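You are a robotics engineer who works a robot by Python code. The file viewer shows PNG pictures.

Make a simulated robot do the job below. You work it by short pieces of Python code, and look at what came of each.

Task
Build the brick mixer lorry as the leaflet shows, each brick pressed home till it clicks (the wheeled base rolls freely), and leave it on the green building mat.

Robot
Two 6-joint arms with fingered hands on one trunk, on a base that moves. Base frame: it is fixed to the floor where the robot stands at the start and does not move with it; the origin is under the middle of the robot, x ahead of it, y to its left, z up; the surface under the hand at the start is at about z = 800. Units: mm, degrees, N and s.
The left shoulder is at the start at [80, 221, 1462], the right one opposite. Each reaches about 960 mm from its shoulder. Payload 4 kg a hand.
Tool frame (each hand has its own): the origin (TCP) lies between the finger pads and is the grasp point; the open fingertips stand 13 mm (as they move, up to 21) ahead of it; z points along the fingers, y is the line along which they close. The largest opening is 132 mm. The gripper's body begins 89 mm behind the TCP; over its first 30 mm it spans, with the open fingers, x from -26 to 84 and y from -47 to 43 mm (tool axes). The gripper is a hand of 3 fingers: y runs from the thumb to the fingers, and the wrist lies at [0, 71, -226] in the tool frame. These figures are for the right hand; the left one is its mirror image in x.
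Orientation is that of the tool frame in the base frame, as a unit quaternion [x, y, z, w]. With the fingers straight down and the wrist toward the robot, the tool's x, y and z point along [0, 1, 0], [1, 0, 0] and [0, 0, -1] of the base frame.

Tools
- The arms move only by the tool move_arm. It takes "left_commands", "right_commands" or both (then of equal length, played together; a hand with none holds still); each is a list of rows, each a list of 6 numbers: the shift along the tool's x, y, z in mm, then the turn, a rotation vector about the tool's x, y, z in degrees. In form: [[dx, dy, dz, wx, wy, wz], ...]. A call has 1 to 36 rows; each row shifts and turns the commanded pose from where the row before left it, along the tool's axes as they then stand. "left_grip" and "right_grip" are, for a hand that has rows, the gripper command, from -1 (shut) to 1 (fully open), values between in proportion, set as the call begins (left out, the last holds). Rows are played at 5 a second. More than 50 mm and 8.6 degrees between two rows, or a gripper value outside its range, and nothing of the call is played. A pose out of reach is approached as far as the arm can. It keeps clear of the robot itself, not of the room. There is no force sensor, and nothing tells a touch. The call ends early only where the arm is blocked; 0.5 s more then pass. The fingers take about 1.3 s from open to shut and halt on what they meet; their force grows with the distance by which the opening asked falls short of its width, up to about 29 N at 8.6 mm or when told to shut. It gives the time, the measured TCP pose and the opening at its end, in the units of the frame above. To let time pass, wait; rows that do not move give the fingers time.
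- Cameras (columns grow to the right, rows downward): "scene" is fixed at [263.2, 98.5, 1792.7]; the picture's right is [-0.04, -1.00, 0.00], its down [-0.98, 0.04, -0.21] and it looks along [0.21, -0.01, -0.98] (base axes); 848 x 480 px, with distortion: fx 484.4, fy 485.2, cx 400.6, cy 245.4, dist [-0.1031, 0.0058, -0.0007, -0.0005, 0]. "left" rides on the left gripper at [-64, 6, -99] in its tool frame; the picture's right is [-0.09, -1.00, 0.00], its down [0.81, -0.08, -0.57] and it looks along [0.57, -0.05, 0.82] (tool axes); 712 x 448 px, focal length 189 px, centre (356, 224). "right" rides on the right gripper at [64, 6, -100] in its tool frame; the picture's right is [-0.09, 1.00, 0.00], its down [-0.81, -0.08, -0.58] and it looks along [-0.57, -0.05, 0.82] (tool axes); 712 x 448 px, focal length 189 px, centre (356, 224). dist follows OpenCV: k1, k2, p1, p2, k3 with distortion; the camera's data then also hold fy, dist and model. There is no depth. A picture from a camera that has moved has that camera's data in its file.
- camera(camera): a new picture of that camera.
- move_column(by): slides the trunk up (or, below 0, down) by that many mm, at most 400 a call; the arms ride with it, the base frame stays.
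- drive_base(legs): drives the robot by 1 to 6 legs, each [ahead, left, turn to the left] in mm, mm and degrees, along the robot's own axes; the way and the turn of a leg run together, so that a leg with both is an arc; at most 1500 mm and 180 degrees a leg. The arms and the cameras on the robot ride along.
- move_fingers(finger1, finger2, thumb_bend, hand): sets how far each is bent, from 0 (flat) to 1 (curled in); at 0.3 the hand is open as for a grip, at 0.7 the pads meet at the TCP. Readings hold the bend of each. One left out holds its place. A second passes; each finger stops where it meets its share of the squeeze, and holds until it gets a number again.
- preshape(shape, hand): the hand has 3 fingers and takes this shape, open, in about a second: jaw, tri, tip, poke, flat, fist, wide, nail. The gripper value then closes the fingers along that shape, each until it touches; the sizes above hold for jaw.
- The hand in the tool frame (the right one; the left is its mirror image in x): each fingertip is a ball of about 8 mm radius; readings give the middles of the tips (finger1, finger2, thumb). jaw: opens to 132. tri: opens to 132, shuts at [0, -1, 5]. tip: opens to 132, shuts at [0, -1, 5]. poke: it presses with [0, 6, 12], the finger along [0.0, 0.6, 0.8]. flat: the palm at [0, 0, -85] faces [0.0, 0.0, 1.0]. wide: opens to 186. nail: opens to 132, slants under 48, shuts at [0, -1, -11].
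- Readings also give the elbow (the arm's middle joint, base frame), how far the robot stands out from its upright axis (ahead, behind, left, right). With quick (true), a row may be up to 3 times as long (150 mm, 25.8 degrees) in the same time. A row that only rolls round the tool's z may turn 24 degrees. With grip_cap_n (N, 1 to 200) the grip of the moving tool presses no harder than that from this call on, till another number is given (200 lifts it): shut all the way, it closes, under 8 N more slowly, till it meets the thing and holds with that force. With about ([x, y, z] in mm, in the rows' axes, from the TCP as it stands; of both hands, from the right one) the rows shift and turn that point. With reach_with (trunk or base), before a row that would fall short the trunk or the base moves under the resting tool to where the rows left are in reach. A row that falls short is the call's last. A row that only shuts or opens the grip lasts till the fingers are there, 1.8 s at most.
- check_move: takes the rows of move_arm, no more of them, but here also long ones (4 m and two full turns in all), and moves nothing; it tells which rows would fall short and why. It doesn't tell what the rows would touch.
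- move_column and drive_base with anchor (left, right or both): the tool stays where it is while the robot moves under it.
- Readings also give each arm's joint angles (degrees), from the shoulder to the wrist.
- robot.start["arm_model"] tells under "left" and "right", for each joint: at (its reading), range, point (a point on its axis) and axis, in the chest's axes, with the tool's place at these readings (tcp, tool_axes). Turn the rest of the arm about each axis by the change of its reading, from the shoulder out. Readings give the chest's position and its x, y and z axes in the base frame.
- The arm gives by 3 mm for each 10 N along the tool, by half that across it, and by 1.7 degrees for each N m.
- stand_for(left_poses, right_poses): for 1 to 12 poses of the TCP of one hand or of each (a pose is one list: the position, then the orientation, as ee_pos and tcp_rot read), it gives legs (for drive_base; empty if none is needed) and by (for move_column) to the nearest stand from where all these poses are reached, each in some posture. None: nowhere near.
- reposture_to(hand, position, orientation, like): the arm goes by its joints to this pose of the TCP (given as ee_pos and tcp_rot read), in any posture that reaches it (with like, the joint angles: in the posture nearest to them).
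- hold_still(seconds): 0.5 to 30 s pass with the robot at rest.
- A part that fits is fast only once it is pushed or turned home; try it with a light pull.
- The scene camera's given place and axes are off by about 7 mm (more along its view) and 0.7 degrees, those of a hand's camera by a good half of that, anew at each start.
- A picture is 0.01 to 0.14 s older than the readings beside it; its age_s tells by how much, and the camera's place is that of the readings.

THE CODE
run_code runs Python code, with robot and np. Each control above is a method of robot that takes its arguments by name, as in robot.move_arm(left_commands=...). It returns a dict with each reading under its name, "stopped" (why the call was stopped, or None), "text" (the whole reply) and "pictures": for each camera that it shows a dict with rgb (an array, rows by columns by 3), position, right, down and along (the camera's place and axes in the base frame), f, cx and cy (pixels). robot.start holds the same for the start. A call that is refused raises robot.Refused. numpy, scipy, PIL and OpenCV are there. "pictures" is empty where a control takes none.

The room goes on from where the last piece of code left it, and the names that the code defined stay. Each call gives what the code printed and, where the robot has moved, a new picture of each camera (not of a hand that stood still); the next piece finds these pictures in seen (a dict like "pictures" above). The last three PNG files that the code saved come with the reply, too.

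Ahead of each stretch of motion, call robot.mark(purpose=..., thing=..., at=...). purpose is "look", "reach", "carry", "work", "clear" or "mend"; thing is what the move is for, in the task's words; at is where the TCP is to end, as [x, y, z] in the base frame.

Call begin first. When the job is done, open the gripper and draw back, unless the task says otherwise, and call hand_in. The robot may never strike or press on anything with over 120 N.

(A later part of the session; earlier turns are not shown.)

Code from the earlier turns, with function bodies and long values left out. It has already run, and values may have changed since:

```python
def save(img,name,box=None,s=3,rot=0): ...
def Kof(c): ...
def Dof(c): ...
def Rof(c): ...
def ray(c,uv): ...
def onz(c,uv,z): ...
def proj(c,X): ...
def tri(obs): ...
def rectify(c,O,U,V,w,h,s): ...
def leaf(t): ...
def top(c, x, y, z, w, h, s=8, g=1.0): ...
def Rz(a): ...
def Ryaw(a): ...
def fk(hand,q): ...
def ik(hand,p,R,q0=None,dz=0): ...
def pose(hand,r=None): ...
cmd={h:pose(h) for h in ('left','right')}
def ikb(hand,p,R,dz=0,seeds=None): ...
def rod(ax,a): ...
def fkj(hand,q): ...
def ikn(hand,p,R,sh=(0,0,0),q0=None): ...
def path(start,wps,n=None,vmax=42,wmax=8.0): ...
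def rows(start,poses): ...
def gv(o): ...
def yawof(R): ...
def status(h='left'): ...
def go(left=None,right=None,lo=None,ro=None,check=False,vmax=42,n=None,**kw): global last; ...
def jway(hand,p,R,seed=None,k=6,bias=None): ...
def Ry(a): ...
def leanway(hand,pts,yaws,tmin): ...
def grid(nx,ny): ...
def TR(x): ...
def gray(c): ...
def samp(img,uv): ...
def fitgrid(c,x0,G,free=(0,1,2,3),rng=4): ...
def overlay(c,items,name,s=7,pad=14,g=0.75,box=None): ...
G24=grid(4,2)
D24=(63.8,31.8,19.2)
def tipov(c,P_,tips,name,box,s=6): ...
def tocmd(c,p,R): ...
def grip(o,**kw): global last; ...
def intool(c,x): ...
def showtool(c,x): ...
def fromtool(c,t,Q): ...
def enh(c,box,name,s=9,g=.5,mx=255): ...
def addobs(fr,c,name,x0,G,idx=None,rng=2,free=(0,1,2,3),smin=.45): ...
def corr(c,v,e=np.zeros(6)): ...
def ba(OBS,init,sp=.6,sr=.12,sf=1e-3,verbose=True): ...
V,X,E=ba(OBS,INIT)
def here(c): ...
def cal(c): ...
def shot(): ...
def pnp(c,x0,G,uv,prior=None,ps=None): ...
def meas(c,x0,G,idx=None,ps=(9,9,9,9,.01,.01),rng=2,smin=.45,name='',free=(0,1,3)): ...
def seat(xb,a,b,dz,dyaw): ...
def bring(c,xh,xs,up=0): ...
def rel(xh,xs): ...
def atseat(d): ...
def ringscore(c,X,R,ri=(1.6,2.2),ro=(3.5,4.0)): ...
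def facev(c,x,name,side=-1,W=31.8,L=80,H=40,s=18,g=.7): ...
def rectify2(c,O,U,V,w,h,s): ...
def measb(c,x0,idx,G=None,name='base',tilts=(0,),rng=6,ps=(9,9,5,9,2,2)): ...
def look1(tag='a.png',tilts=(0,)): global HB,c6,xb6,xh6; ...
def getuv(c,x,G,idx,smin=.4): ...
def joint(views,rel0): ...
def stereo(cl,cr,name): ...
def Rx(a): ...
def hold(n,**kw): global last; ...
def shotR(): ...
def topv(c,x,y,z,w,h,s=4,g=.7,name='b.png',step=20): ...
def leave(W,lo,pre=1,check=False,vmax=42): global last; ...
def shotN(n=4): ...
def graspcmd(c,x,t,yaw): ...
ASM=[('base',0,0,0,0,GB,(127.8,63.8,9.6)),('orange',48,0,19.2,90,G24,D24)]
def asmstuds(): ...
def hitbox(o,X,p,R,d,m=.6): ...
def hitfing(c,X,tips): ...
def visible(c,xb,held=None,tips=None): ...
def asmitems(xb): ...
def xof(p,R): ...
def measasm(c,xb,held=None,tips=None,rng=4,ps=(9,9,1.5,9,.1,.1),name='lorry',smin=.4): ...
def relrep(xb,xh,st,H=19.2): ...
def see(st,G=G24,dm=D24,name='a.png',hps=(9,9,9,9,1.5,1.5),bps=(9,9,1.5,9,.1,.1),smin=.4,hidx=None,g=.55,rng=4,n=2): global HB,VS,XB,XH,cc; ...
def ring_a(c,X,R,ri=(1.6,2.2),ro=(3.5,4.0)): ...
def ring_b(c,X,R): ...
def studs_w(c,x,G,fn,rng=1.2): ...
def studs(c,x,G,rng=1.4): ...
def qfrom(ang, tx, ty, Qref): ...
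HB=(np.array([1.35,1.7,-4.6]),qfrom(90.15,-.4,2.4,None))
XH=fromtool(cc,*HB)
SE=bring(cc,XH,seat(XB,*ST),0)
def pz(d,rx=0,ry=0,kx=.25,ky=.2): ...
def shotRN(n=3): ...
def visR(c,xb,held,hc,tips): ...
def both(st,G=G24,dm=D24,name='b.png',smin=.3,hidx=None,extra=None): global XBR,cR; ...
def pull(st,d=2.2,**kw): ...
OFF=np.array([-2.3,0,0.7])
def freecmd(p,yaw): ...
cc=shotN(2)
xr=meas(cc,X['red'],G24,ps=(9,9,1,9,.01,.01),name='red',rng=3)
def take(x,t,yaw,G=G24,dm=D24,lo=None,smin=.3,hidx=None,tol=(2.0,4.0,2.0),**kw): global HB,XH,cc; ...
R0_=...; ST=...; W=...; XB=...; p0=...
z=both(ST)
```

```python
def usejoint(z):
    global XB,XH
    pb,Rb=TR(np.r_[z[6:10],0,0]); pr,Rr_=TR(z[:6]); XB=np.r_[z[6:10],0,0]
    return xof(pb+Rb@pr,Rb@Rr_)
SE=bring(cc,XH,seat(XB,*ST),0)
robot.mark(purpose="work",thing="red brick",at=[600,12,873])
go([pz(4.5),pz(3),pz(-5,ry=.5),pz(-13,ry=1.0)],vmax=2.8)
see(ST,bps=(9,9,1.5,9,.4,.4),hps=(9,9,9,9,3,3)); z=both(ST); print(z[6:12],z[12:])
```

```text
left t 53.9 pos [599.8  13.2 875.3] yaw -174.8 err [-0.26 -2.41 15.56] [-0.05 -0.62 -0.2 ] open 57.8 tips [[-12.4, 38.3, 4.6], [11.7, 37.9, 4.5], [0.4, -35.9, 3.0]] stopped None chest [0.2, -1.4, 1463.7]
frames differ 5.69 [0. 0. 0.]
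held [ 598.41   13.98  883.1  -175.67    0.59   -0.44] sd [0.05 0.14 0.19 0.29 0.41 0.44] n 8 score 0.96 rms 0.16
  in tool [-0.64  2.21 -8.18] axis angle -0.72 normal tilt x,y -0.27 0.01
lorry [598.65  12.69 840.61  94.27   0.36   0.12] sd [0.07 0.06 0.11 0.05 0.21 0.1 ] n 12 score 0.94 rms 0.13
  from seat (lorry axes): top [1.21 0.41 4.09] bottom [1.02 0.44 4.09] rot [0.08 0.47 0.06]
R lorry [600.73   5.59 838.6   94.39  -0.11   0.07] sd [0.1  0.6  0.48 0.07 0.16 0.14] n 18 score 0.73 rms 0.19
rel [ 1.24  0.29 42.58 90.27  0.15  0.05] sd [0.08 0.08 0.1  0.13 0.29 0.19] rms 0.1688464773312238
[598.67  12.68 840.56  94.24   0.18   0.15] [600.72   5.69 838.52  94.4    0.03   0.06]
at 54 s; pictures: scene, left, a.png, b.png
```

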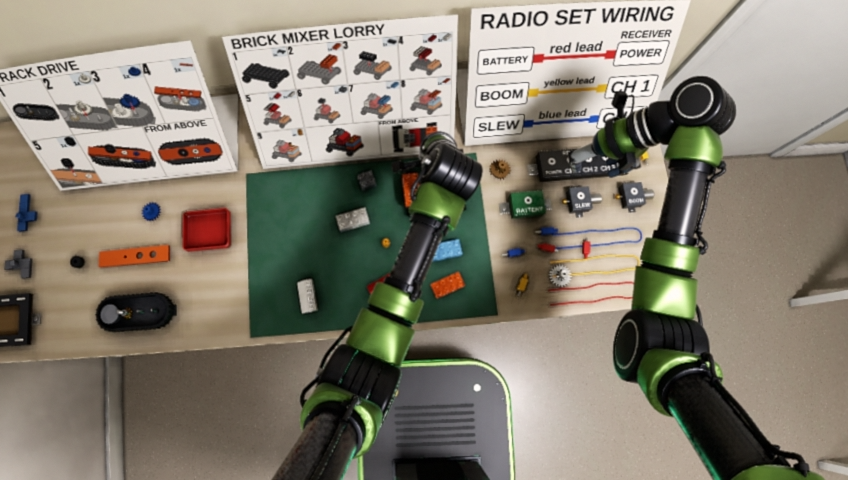

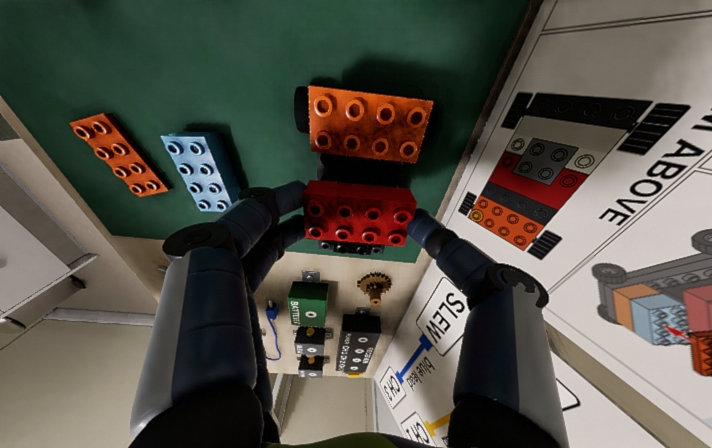

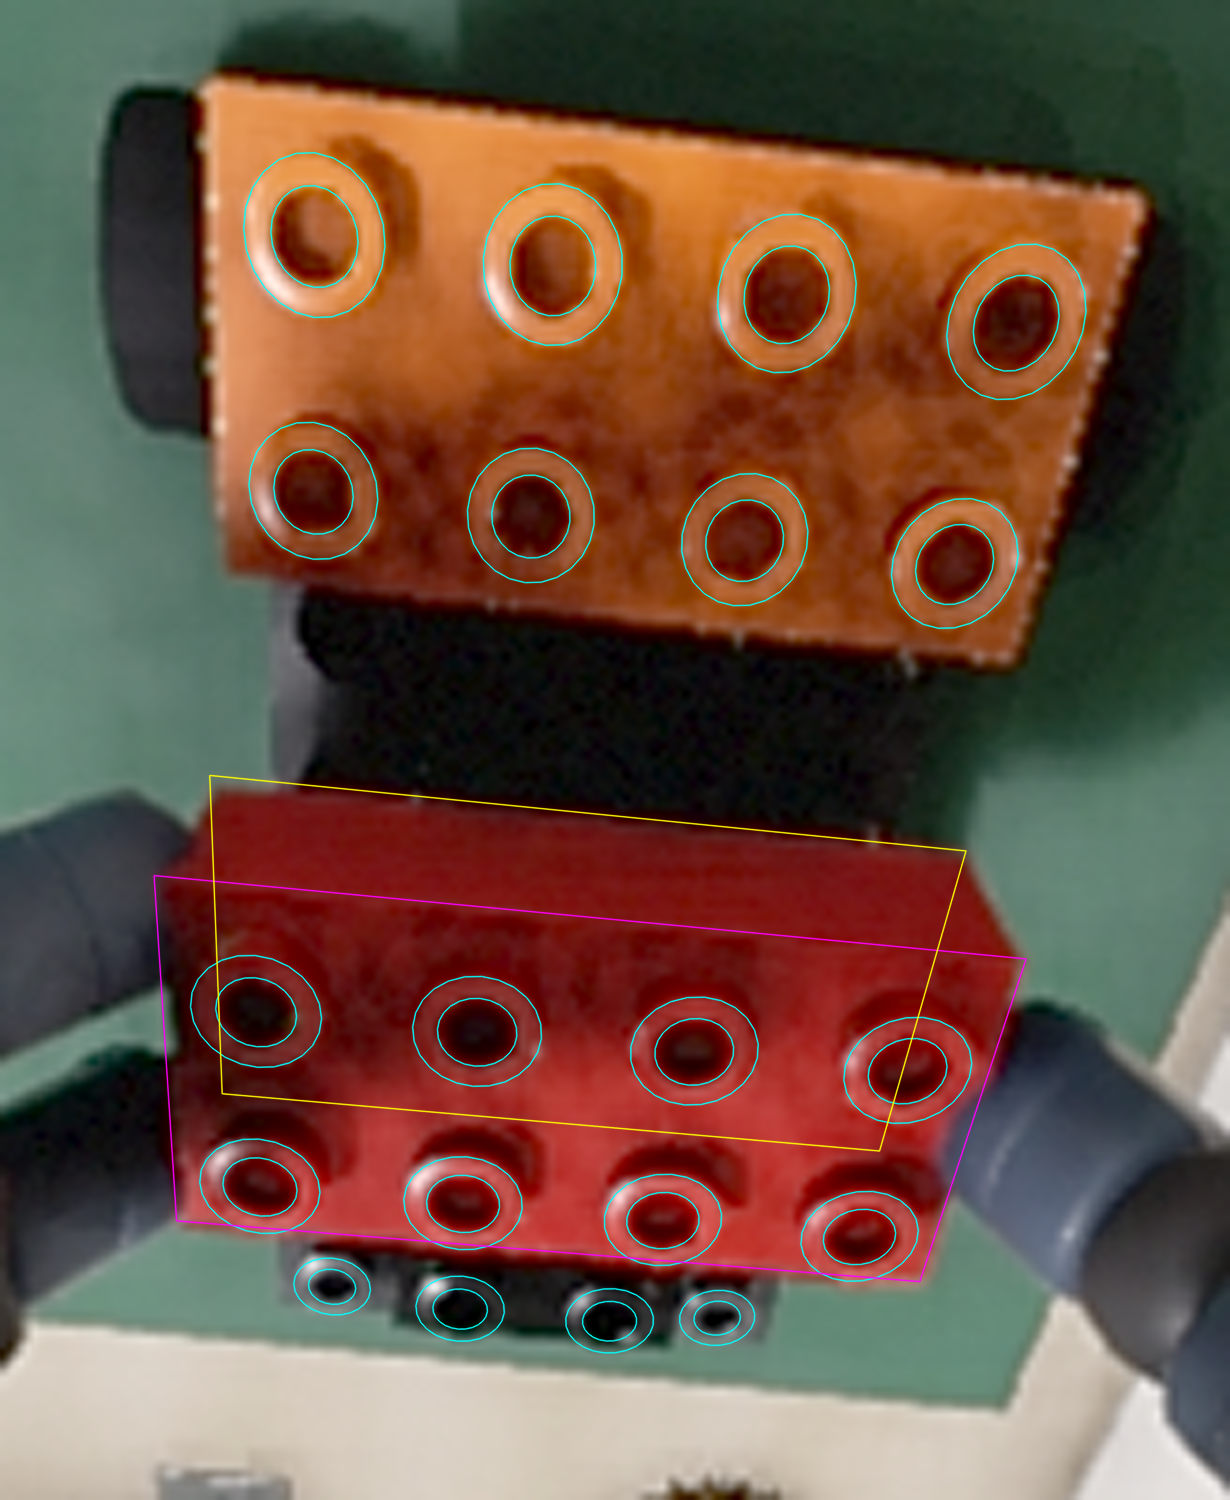

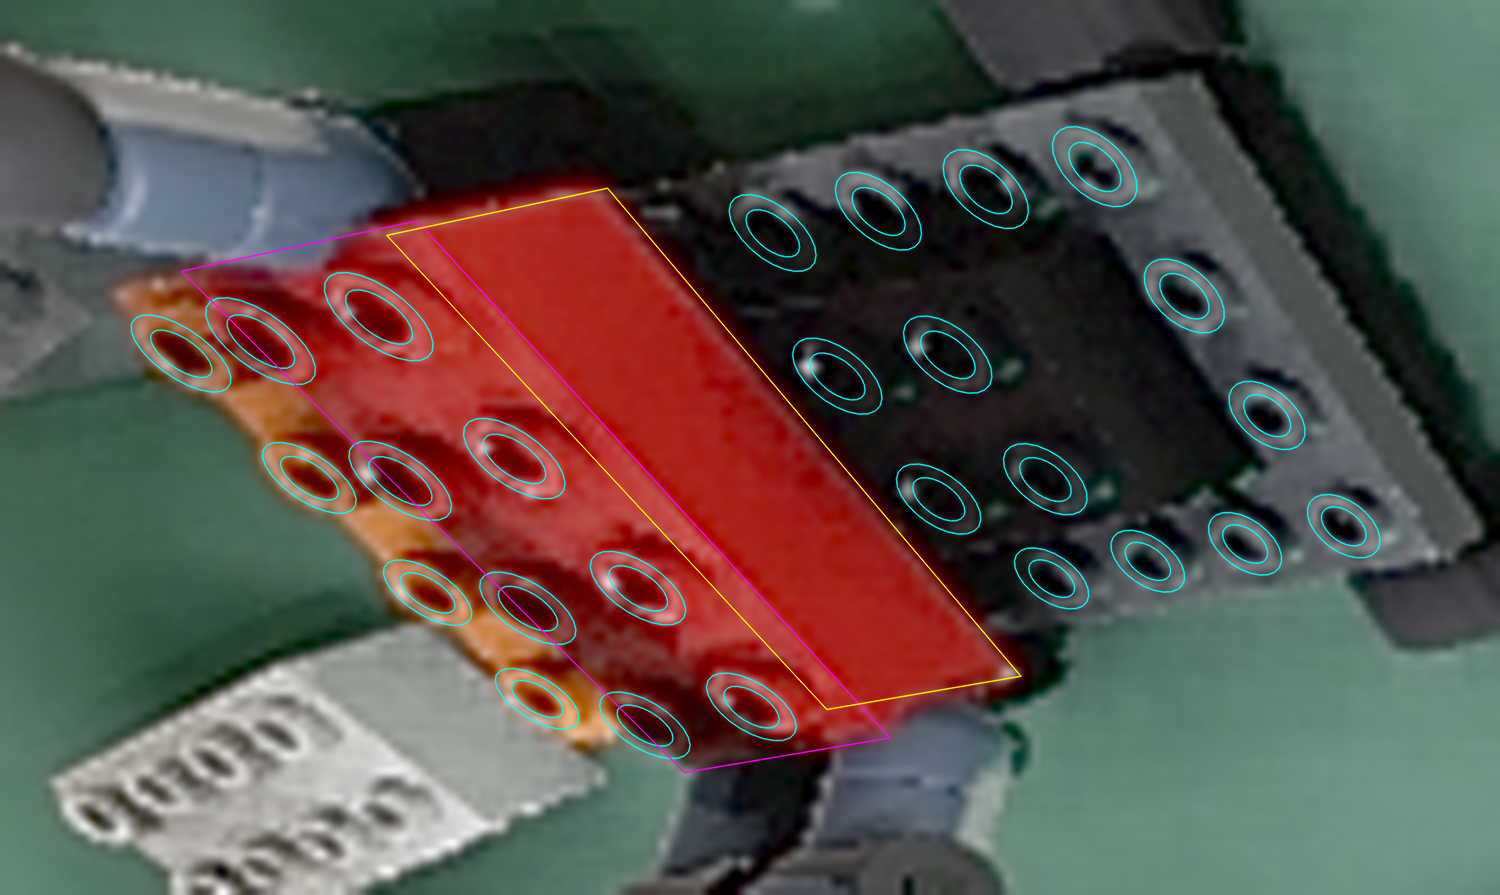

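```python
robot.mark(purpose="mend",thing="red brick",at=[600,11,878])
go([(SE[0]+[0,0,2.5],SE[1]),(SE[0]+[.2,-.8,5.2],SE[1])],vmax=5)
see(ST); z=both(ST); print(z[6:12],z[12:])
```

```text
left t 55.4 pos [601.8  12.6 877.8] yaw -174.9 err [-1.71  0.39 -0.14] [ 0.04  0.14 -0.29] open 58.0 tips [[-12.4, 38.3, 4.6], [11.7, 37.9, 4.5], [0.4, -35.9, 3.0]] stopped None chest [4.1, -0.8, 1462.4]
frames differ 5.82 [0. 0. 0.]
held [ 599.73   11.42  885.51 -175.22    0.33    0.5 ] sd [0.05 0.13 0.18 0.22 0.44 0.35] n 8 score 0.96 rms 0.11
  in tool [-0.39  2.29 -6.47] axis angle -0.37 normal tilt x,y -0.19 0.82
lorry [599.77  11.27 841.82  94.54  -0.    -0.  ] sd [0.09 0.05 0.2  0.09 0.1  0.1 ] n 8 score 0.95 rms 0.12
  from seat (lorry axes): top [0.16 0.02 5.29] bottom [ 0.02 -0.19  5.3 ] rot [-0.5   0.33  0.24]
R lorry [600.96   5.81 837.7   94.26  -0.36   0.17] sd [0.11 0.63 0.51 0.07 0.19 0.15] n 17 score 0.62 rms 0.20
rel [ 0.3  -0.38 44.02 90.53 -0.15  0.17] sd [0.09 0.12 0.12 0.14 0.36 0.24] rms 0.18774693271580165
[599.96  11.32 841.62  94.5   -0.79  -0.12] [600.94   6.03 837.51  94.26  -0.3    0.13]
at 55 s; pictures: scene, a.png, b.png
```

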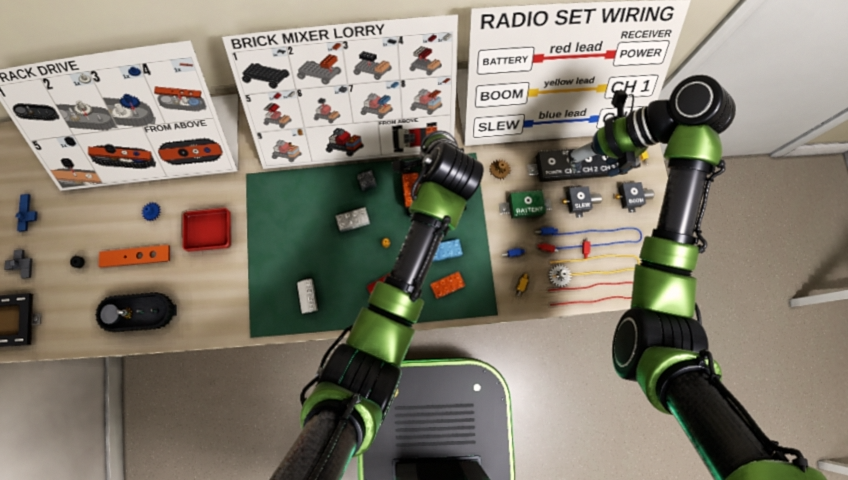

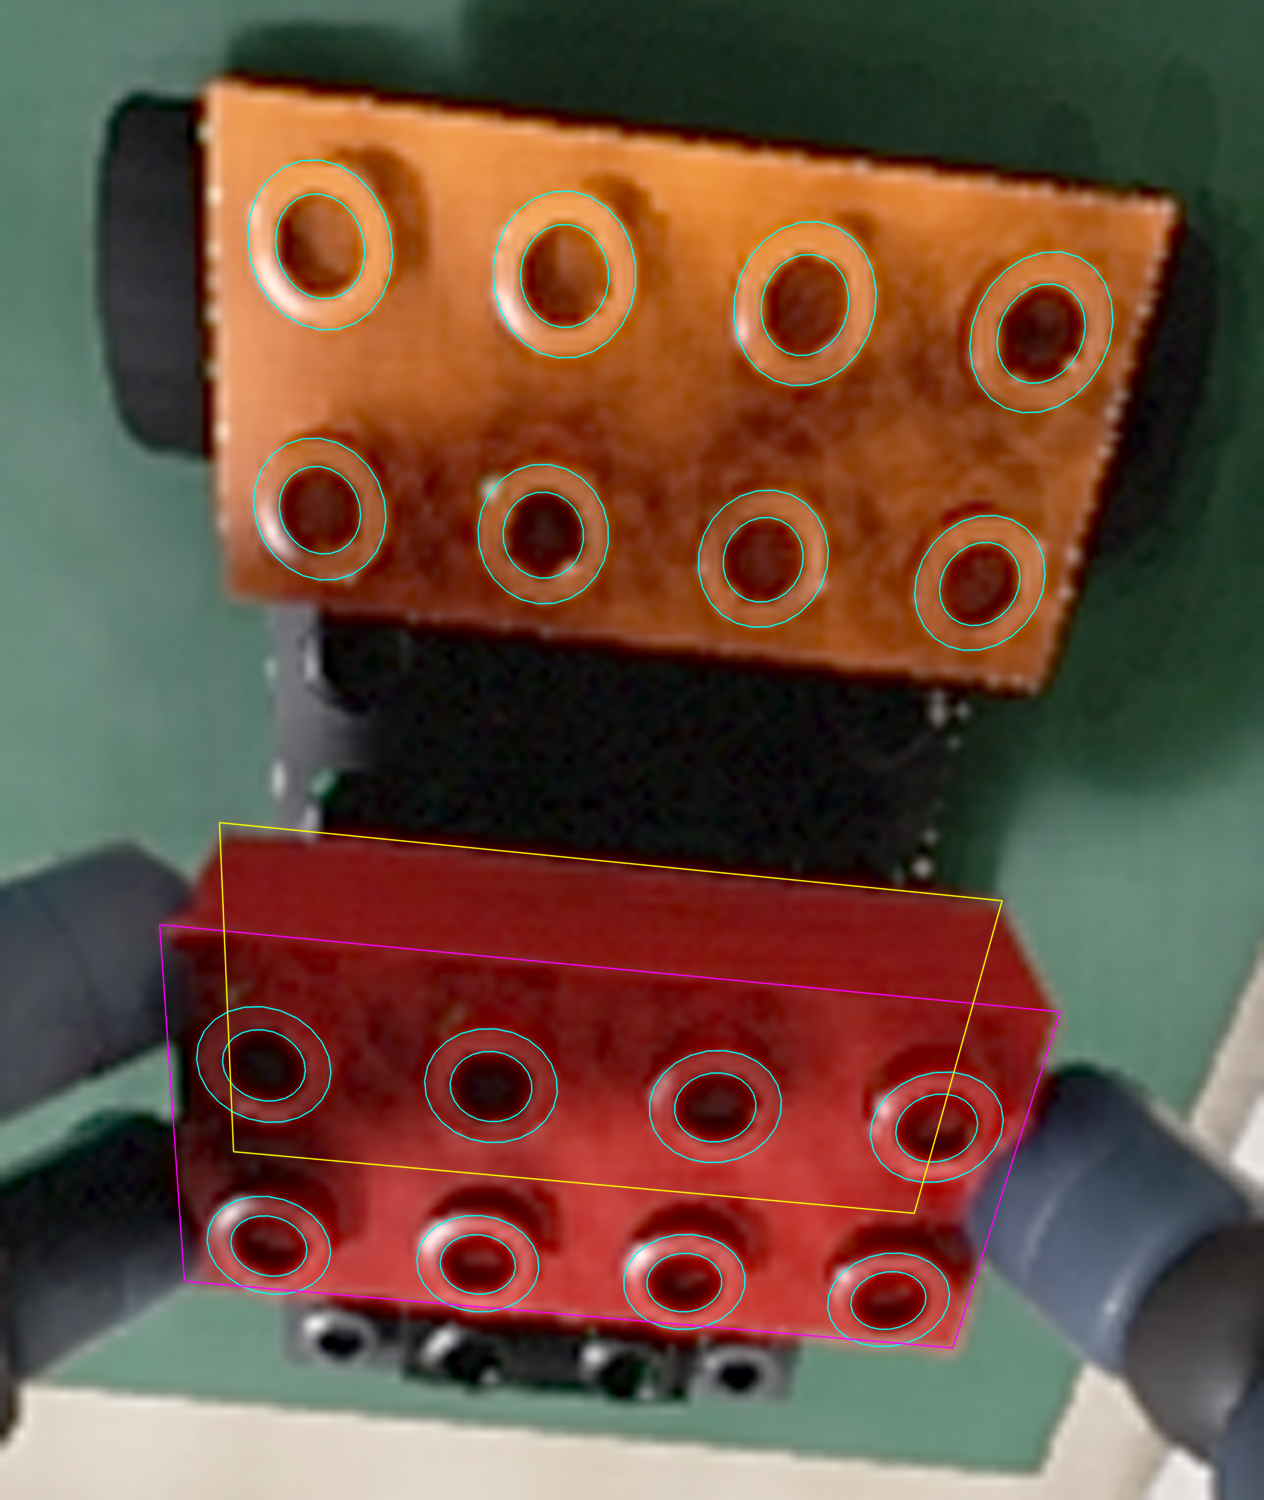

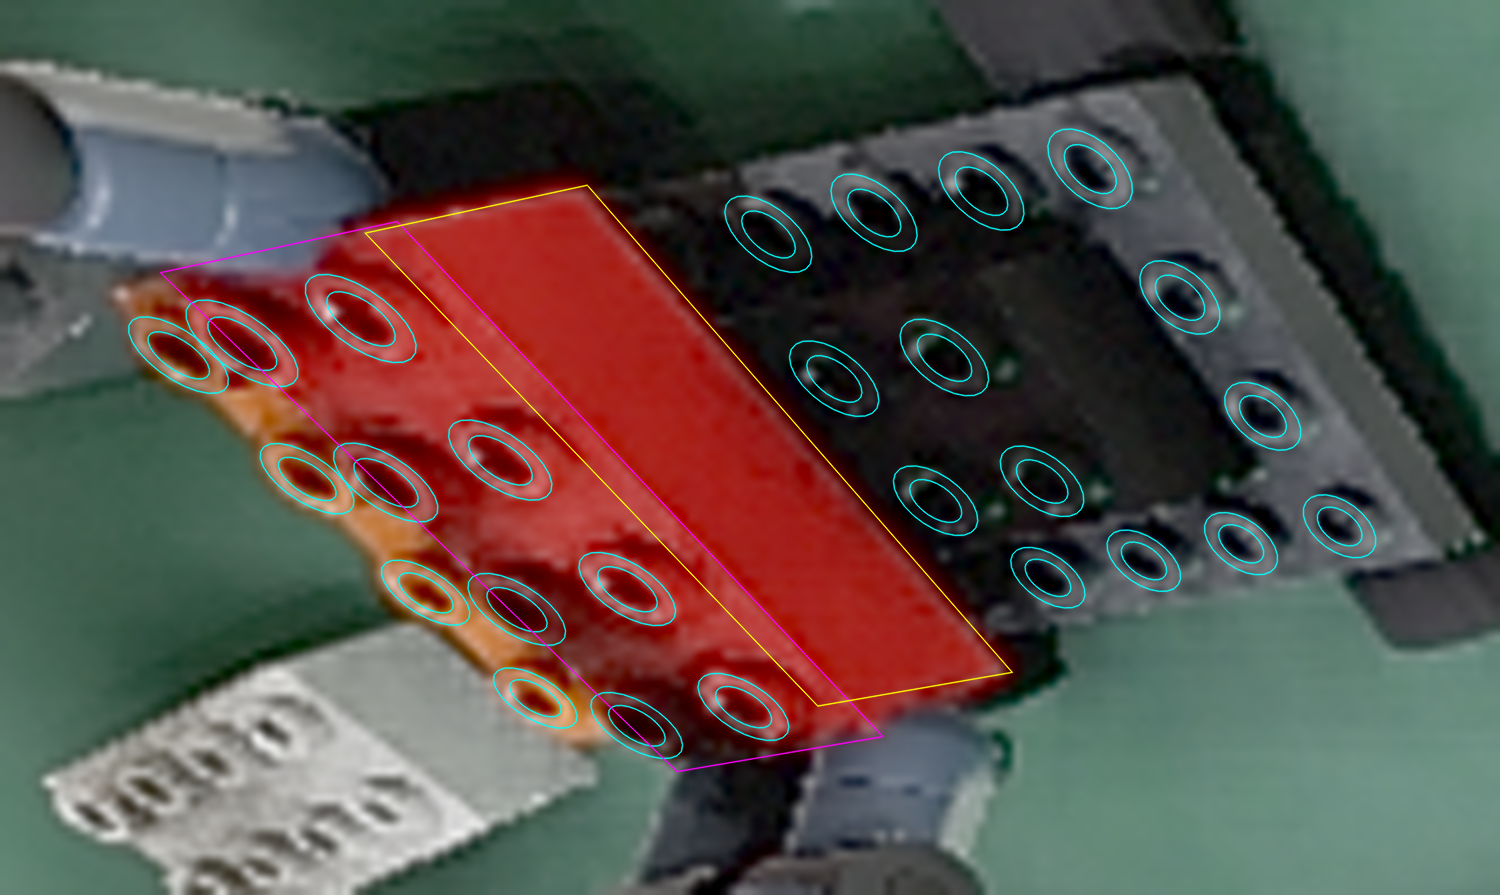

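```python
robot.mark(purpose="work",thing="red brick",at=[601,12,873])
SE=(cmd['left'][0]+[-.1,-.25,-5.4],Rz(-.3)@cmd['left'][1])
go([(SE[0]+[0,0,1.0],SE[1])],vmax=1.6)
see(ST,bps=(9,9,1.5,9,.2,.2),hps=(9,9,9,9,3,3)); z=both(ST); print(z[6:12],z[12:])
```

```text
left t 56.3 pos [600.6  12.3 875.4] yaw -174.9 err [-2.81  0.34  1.86] [ 0.05 -0.02  0.01] open 58.0 tips [[-12.4, 38.3, 4.6], [11.7, 37.9, 4.5], [0.4, -35.9, 3.0]] stopped None chest [3.7, -0.8, 1462.6]
frames differ 2.74 [0. 0. 0.]
held [ 598.36   11.    881.52 -175.58    0.31    0.52] sd [0.05 0.13 0.18 0.26 0.43 0.4 ] n 8 score 0.96 rms 0.13
  in tool [-0.29  2.31 -6.54] axis angle -0.64 normal tilt x,y -0.15 0.63
lorry [598.6   11.25 840.15  94.33   0.04   0.08] sd [0.06 0.05 0.11 0.05 0.15 0.09] n 12 score 0.92 rms 0.15
  from seat (lorry axes): top [-0.29  0.29  2.97] bottom [-0.39  0.06  2.97] rot [-0.57  0.23  0.09]
R lorry [601.28   3.86 838.91  94.4    0.19   0.51] sd [0.1  0.58 0.48 0.07 0.18 0.15] n 15 score 0.67 rms 0.17
rel [-0.2   0.32 41.59 90.23 -0.07  0.79] sd [0.09 0.09 0.11 0.14 0.31 0.2 ] rms 0.17402519514636997
[598.6   11.24 840.05  94.32   0.06   0.08] [601.19   4.49 838.4   94.39   0.17   0.38]
at 56 s; pictures: scene, a.png, b.png
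```

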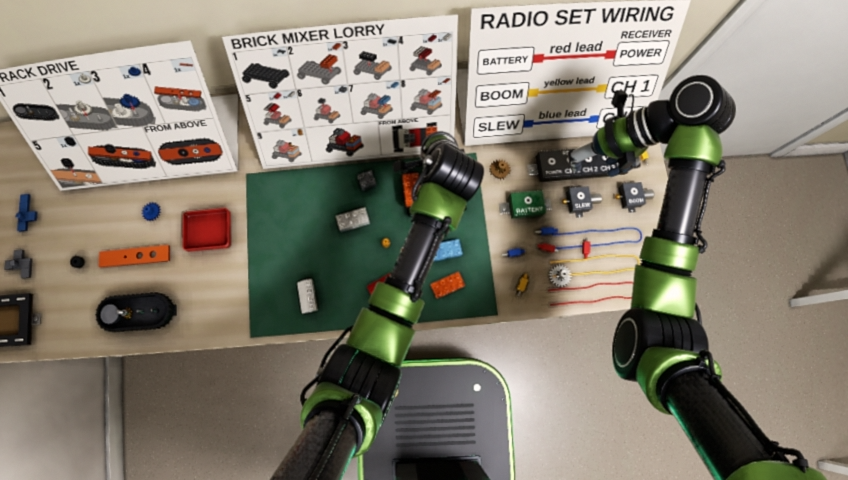

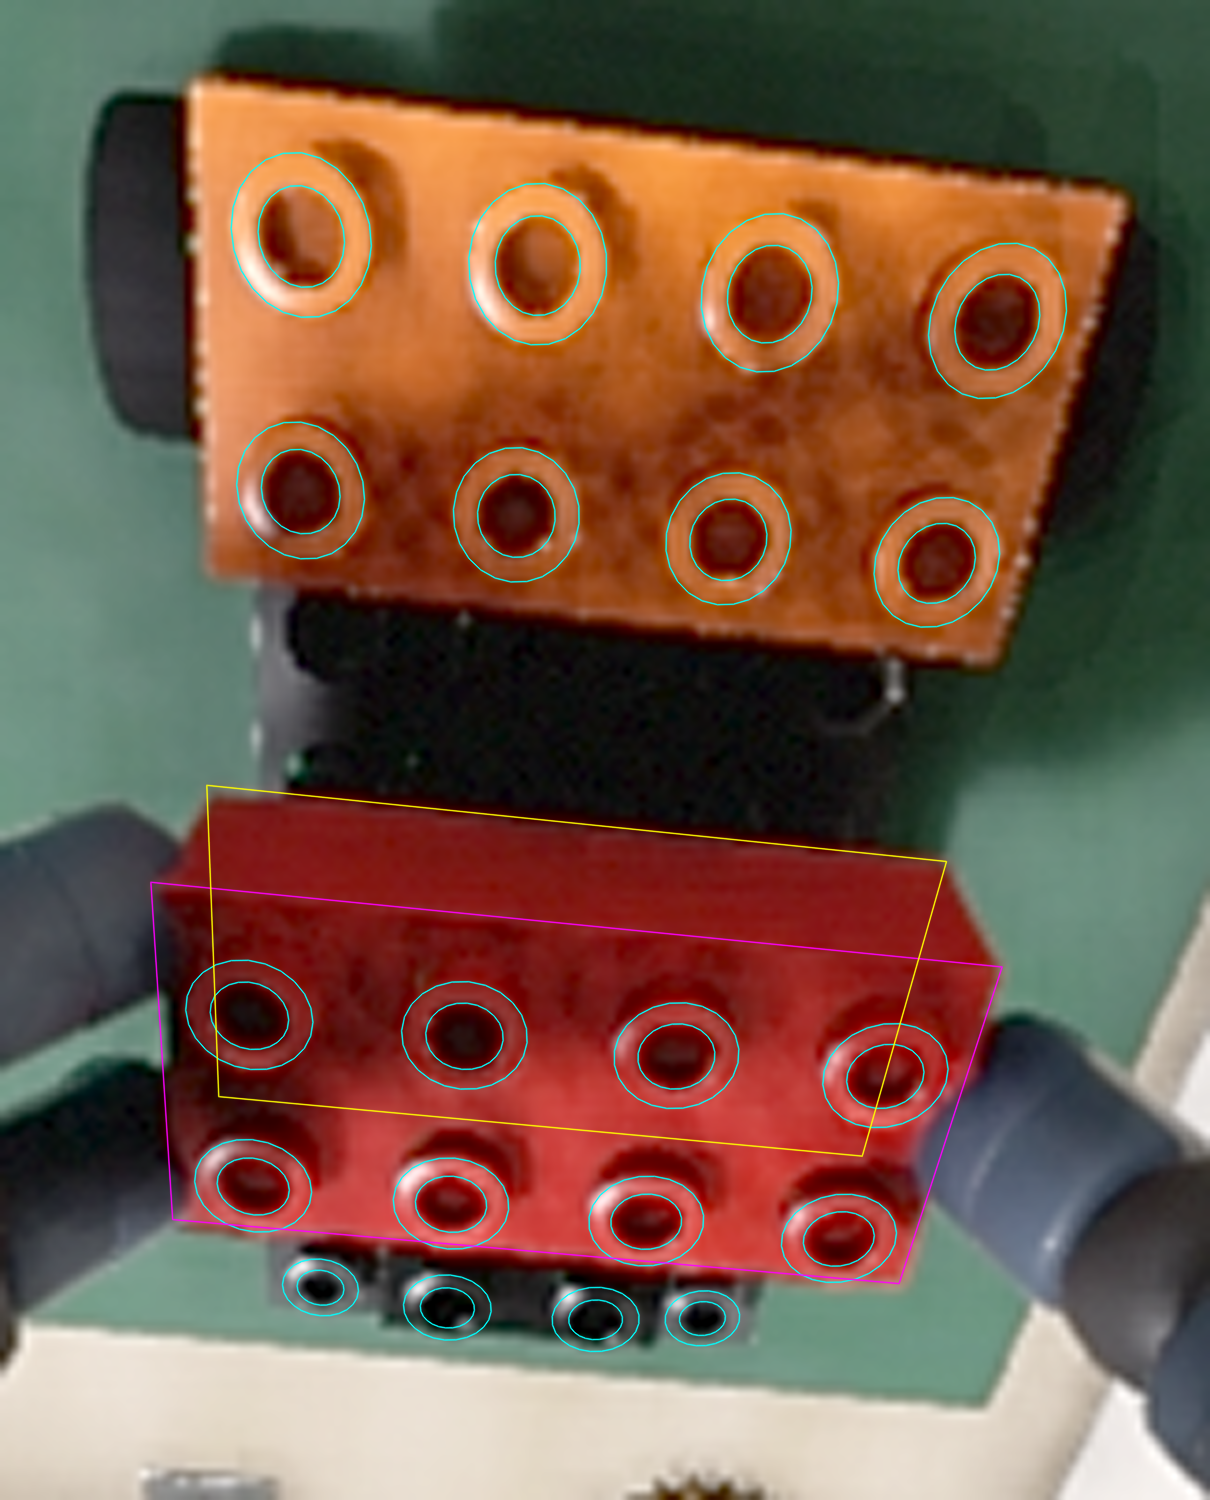

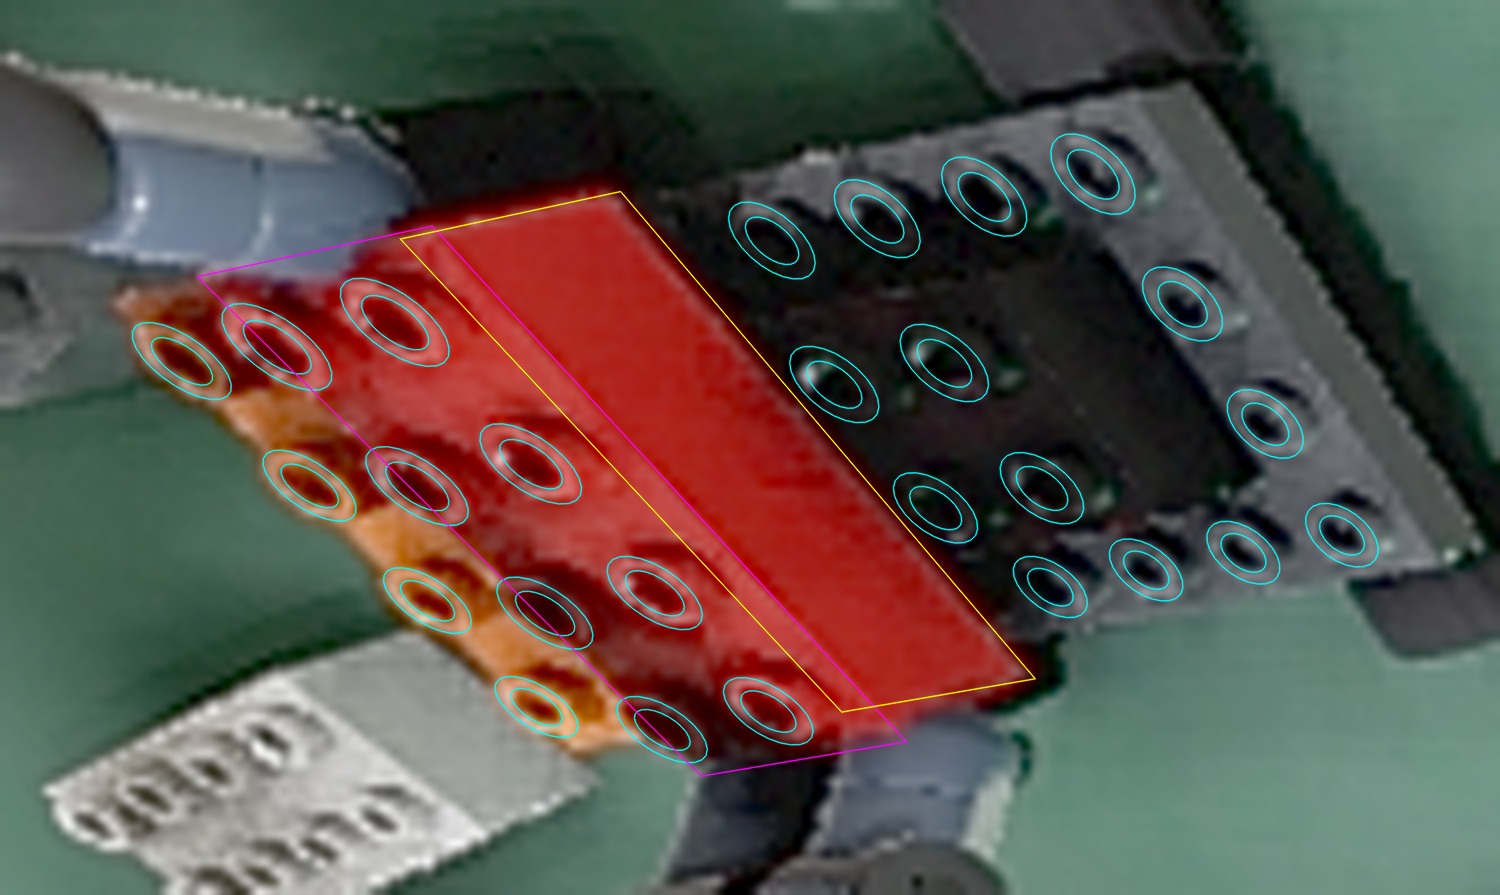

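```python
def pz(d,rx=0,ry=0,kx=.2,ky=.15):
    k=max(0,-d); return (SE[0]+[-kx*k,ky*k,d],Ry(ry)@Rx(rx)@SE[1])
go([pz(-13,ry=1.2)],vmax=2.8)
see(ST,bps=(9,9,1.5,9,.4,.4),hps=(9,9,9,9,3,3)); z=both(ST); print(z[6:12],z[12:])
```

```text
left t 57.9 pos [600.9  13.7 870.6] yaw -175.2 err [ 0.09 -0.21 11.06] [-0.16 -0.26 -0.31] open 57.7 tips [[-12.4, 38.3, 4.6], [11.7, 37.9, 4.5], [0.4, -35.9, 3.0]] stopped None chest [0.6, 0.0, 1463.0]
frames differ 3.53 [-0.1  0.   0. ]
held [ 599.85   12.39  878.93 -175.79    0.02   -0.57] sd [0.05 0.13 0.18 0.29 0.4  0.43] n 8 score 0.96 rms 0.13
  in tool [-0.48  2.17 -7.91] axis angle -0.52 normal tilt x,y 0.23 0.48
lorry [599.59  12.46 840.6   94.24   0.3    0.09] sd [0.06 0.05 0.11 0.04 0.2  0.09] n 12 score 0.95 rms 0.12
  from seat (lorry axes): top [-0.15 -0.06 -0.07] bottom [-0.12  0.06 -0.07] rot [ 0.27 -0.06 -0.03]
R lorry [601.01   5.06 839.96  94.39   0.19   0.34] sd [0.1  0.57 0.46 0.07 0.18 0.13] n 15 score 0.73 rms 0.12
rel [-0.15 -0.1  38.29 90.06 -0.23 -0.19] sd [0.07 0.08 0.09 0.13 0.28 0.18] rms 0.12584876112263196
[599.58  12.46 840.63  94.23   0.25   0.09] [600.94   5.54 839.56  94.38   0.25   0.24]
at 58 s; pictures: scene, left, a.png, b.png
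```

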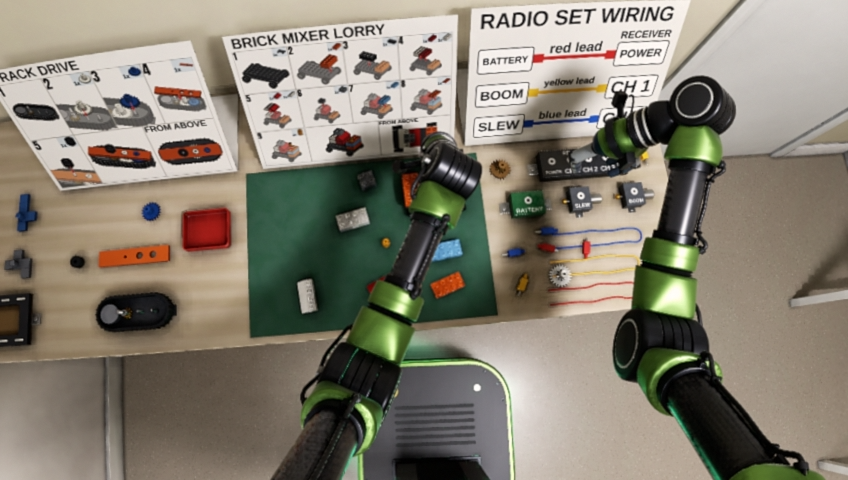

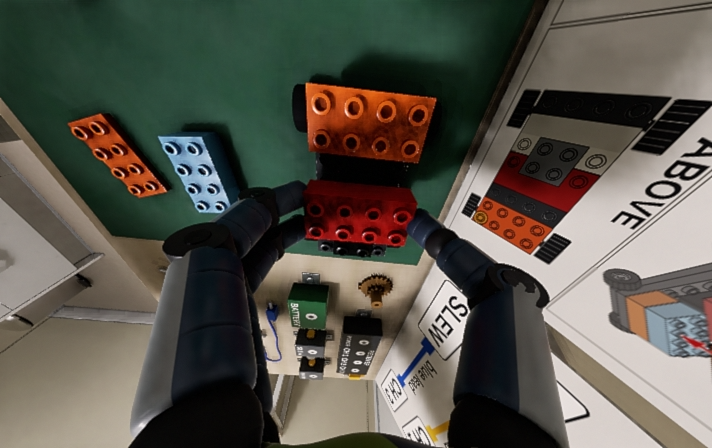

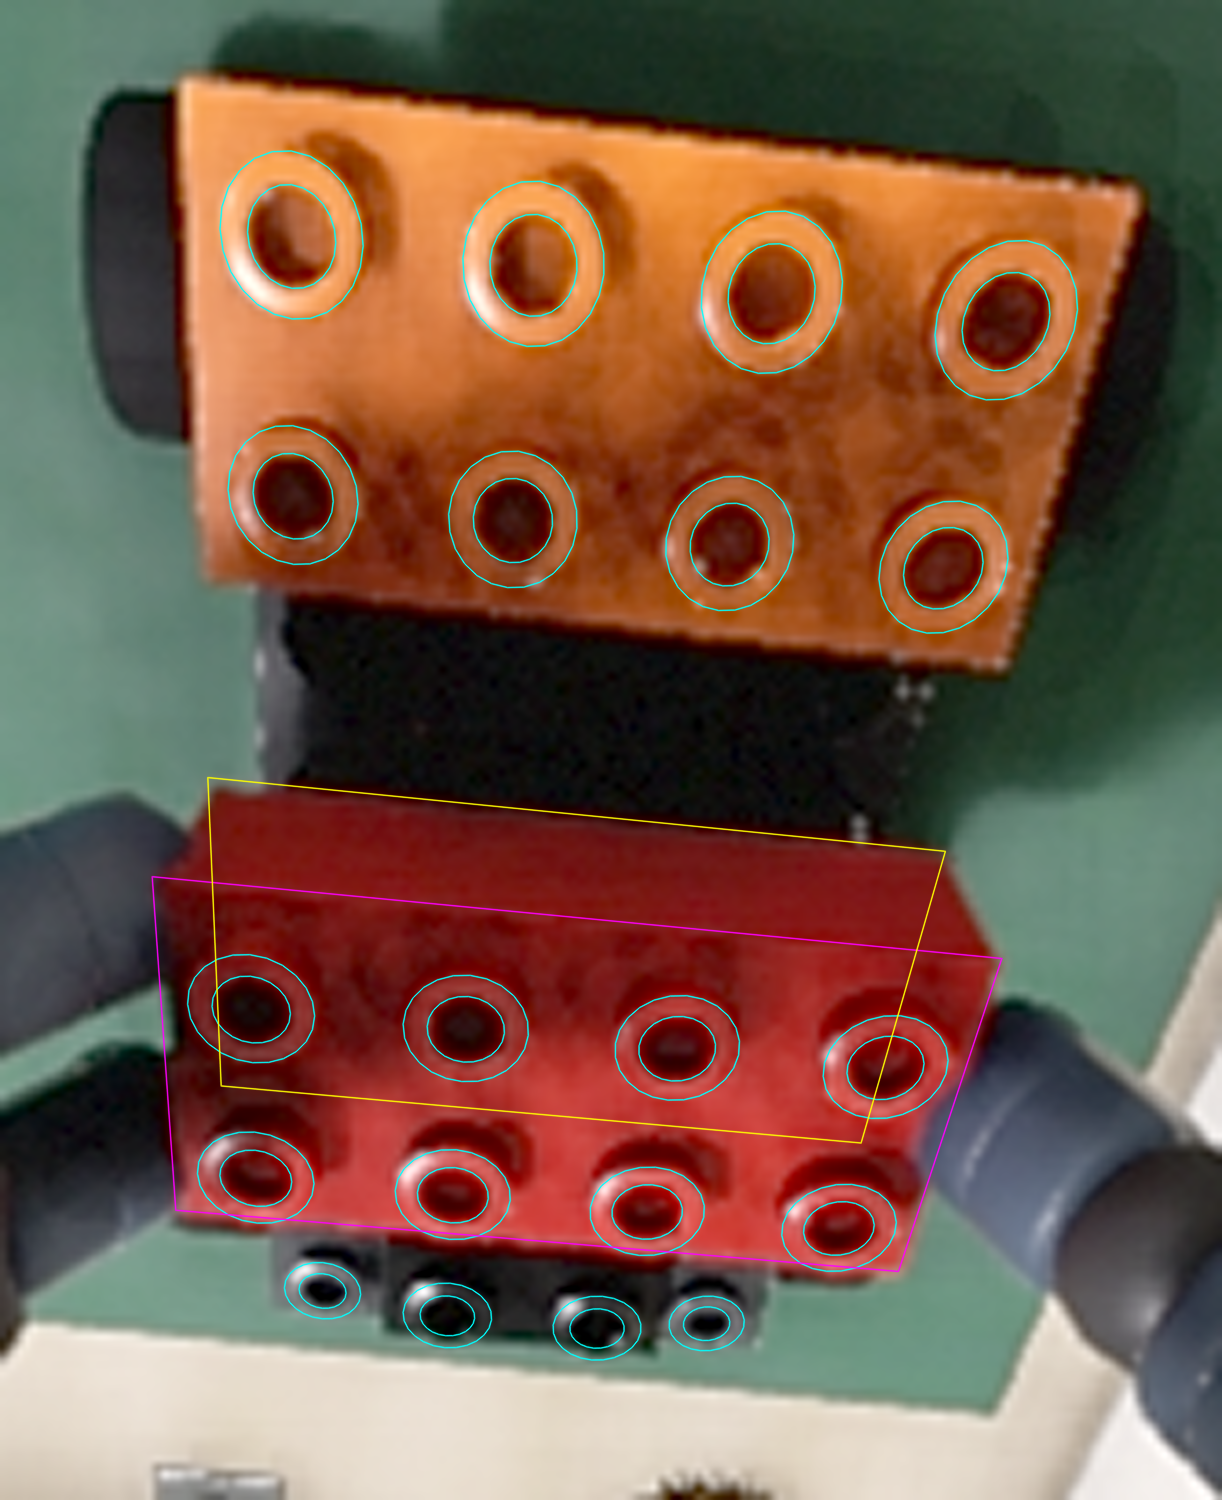

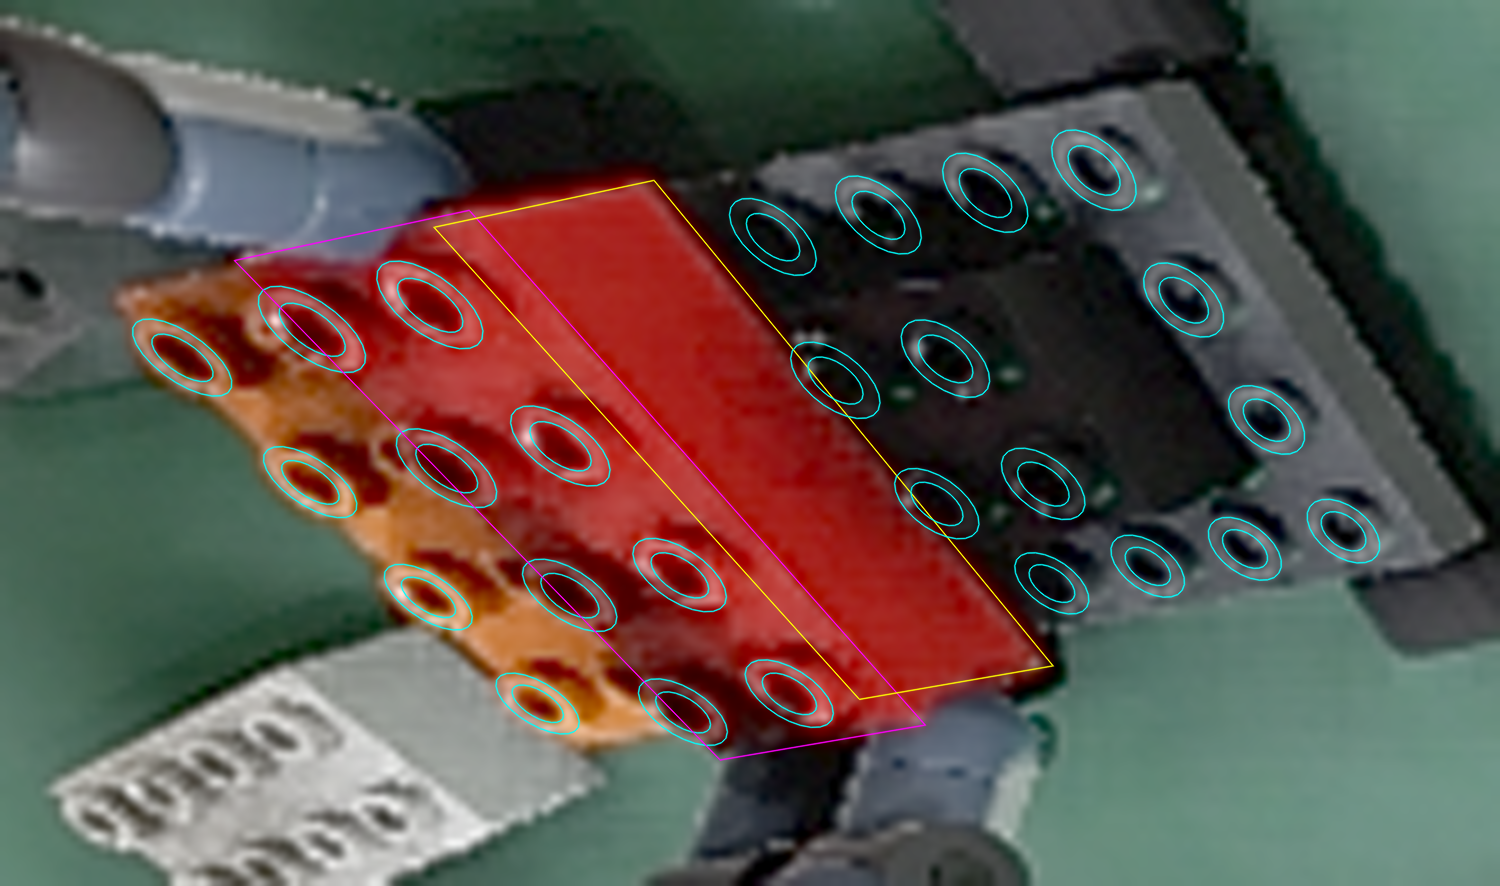

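```python
def pullcheck(st,d=2.2,**kw):
    pull(st,d,bps=(9,9,4,9,1,1),hps=(9,9,9,9,3,3),**kw)
    pb,Rb=TR(XB); ph,Rh=TR(XH); gap=(Rb.T@(ph-pb))[2]-st[2]; print('gap after pull %.2f'%gap); return gap
gap=pullcheck(ST)
if gap<0.8:
    ASM.append(('red',0,0,38.4,90,G24,D24)); XB0=XB.copy()
    go([(SE[0]+[0,0,-1.0],SE[1])],n=2)
    robot.mark(purpose="reach",thing="white brick",at=[545,185,822])
    p0,R0_=cmd['left']
    W=[(p0+[0,0,3],R0_),(p0+[0,4,36],Ryaw(-174)),freecmd((570,105,908),-122),freecmd((545.5,186,878),-75.2)]
    leave(W,80,pre=2)
    cc=shotN(2)
    xw=meas(cc,X['white'],G24,ps=(9,9,1,9,.01,.01),name='white',rng=3); showtool(cc,xw)
    overlay(cc,[(xw,G24,D24)],'b.png',s=10,pad=30)
```

```text
left t 59.4 pos [601.2  12.2 875.3] yaw -175.2 err [-2.21  0.24  0.56] [ 0.21  0.15 -0.31] open 58.1 tips [[-12.4, 38.3, 4.6], [11.7, 37.9, 4.5], [0.4, -35.9, 3.0]] stopped None chest [5.2, -1.5, 1463.1]
frames differ 9.52 [0. 0. 0.]
held [ 599.47   11.75  881.96 -175.66    0.33    0.46] sd [0.05 0.13 0.18 0.24 0.46 0.37] n 8 score 0.95 rms 0.12
  in tool [-0.41  2.16 -6.5 ] axis angle -0.47 normal tilt x,y -0.27 0.59
lorry [599.91  12.02 843.35  94.33  -0.71  -0.1 ] sd [0.1  0.06 0.14 0.05 0.33 0.15] n 10 score 0.60 rms 0.14
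  from seat (lorry axes): top [-0.16 -0.03  0.21] bottom [-0.34  0.07  0.21] rot [0.26 0.44 0.02]
gap after pull 0.21
left t 60.1 pos [601.4  11.8 872. ] yaw -175.2 err [-2.01 -0.16  0.46] [ 0.21  0.15 -0.31] open 57.9 tips [[-12.4, 38.3, 4.6], [11.7, 37.9, 4.5], [0.4, -35.9, 3.0]] stopped None chest [4.9, -1.5, 1463.3]
left t 64.6 pos [546.  186.7 879. ] yaw -75.5 err [-1.8  0.7  1.7] [ 0.24 -0.08 -0.32] open 79.8 tips [[-13.2, 47.1, 6.0], [11.6, 47.0, 5.4], [0.5, -48.8, 4.3]] stopped None chest [3.5, -1.0, 1461.9]
frames differ 0.99 [0. 0. 0.]
white [546.25 185.69 829.32 -75.24  -0.    -0.  ] sd [0.15 0.08 0.37 0.15 0.01 0.01] n 8 score 0.76 rms 0.12
  in tool [-2.39  1.88 50.1 ] axis angle 0.29 normal tilt x,y 0.46 -0.13
at 65 s; pictures: scene, left, a.png, b.png
```

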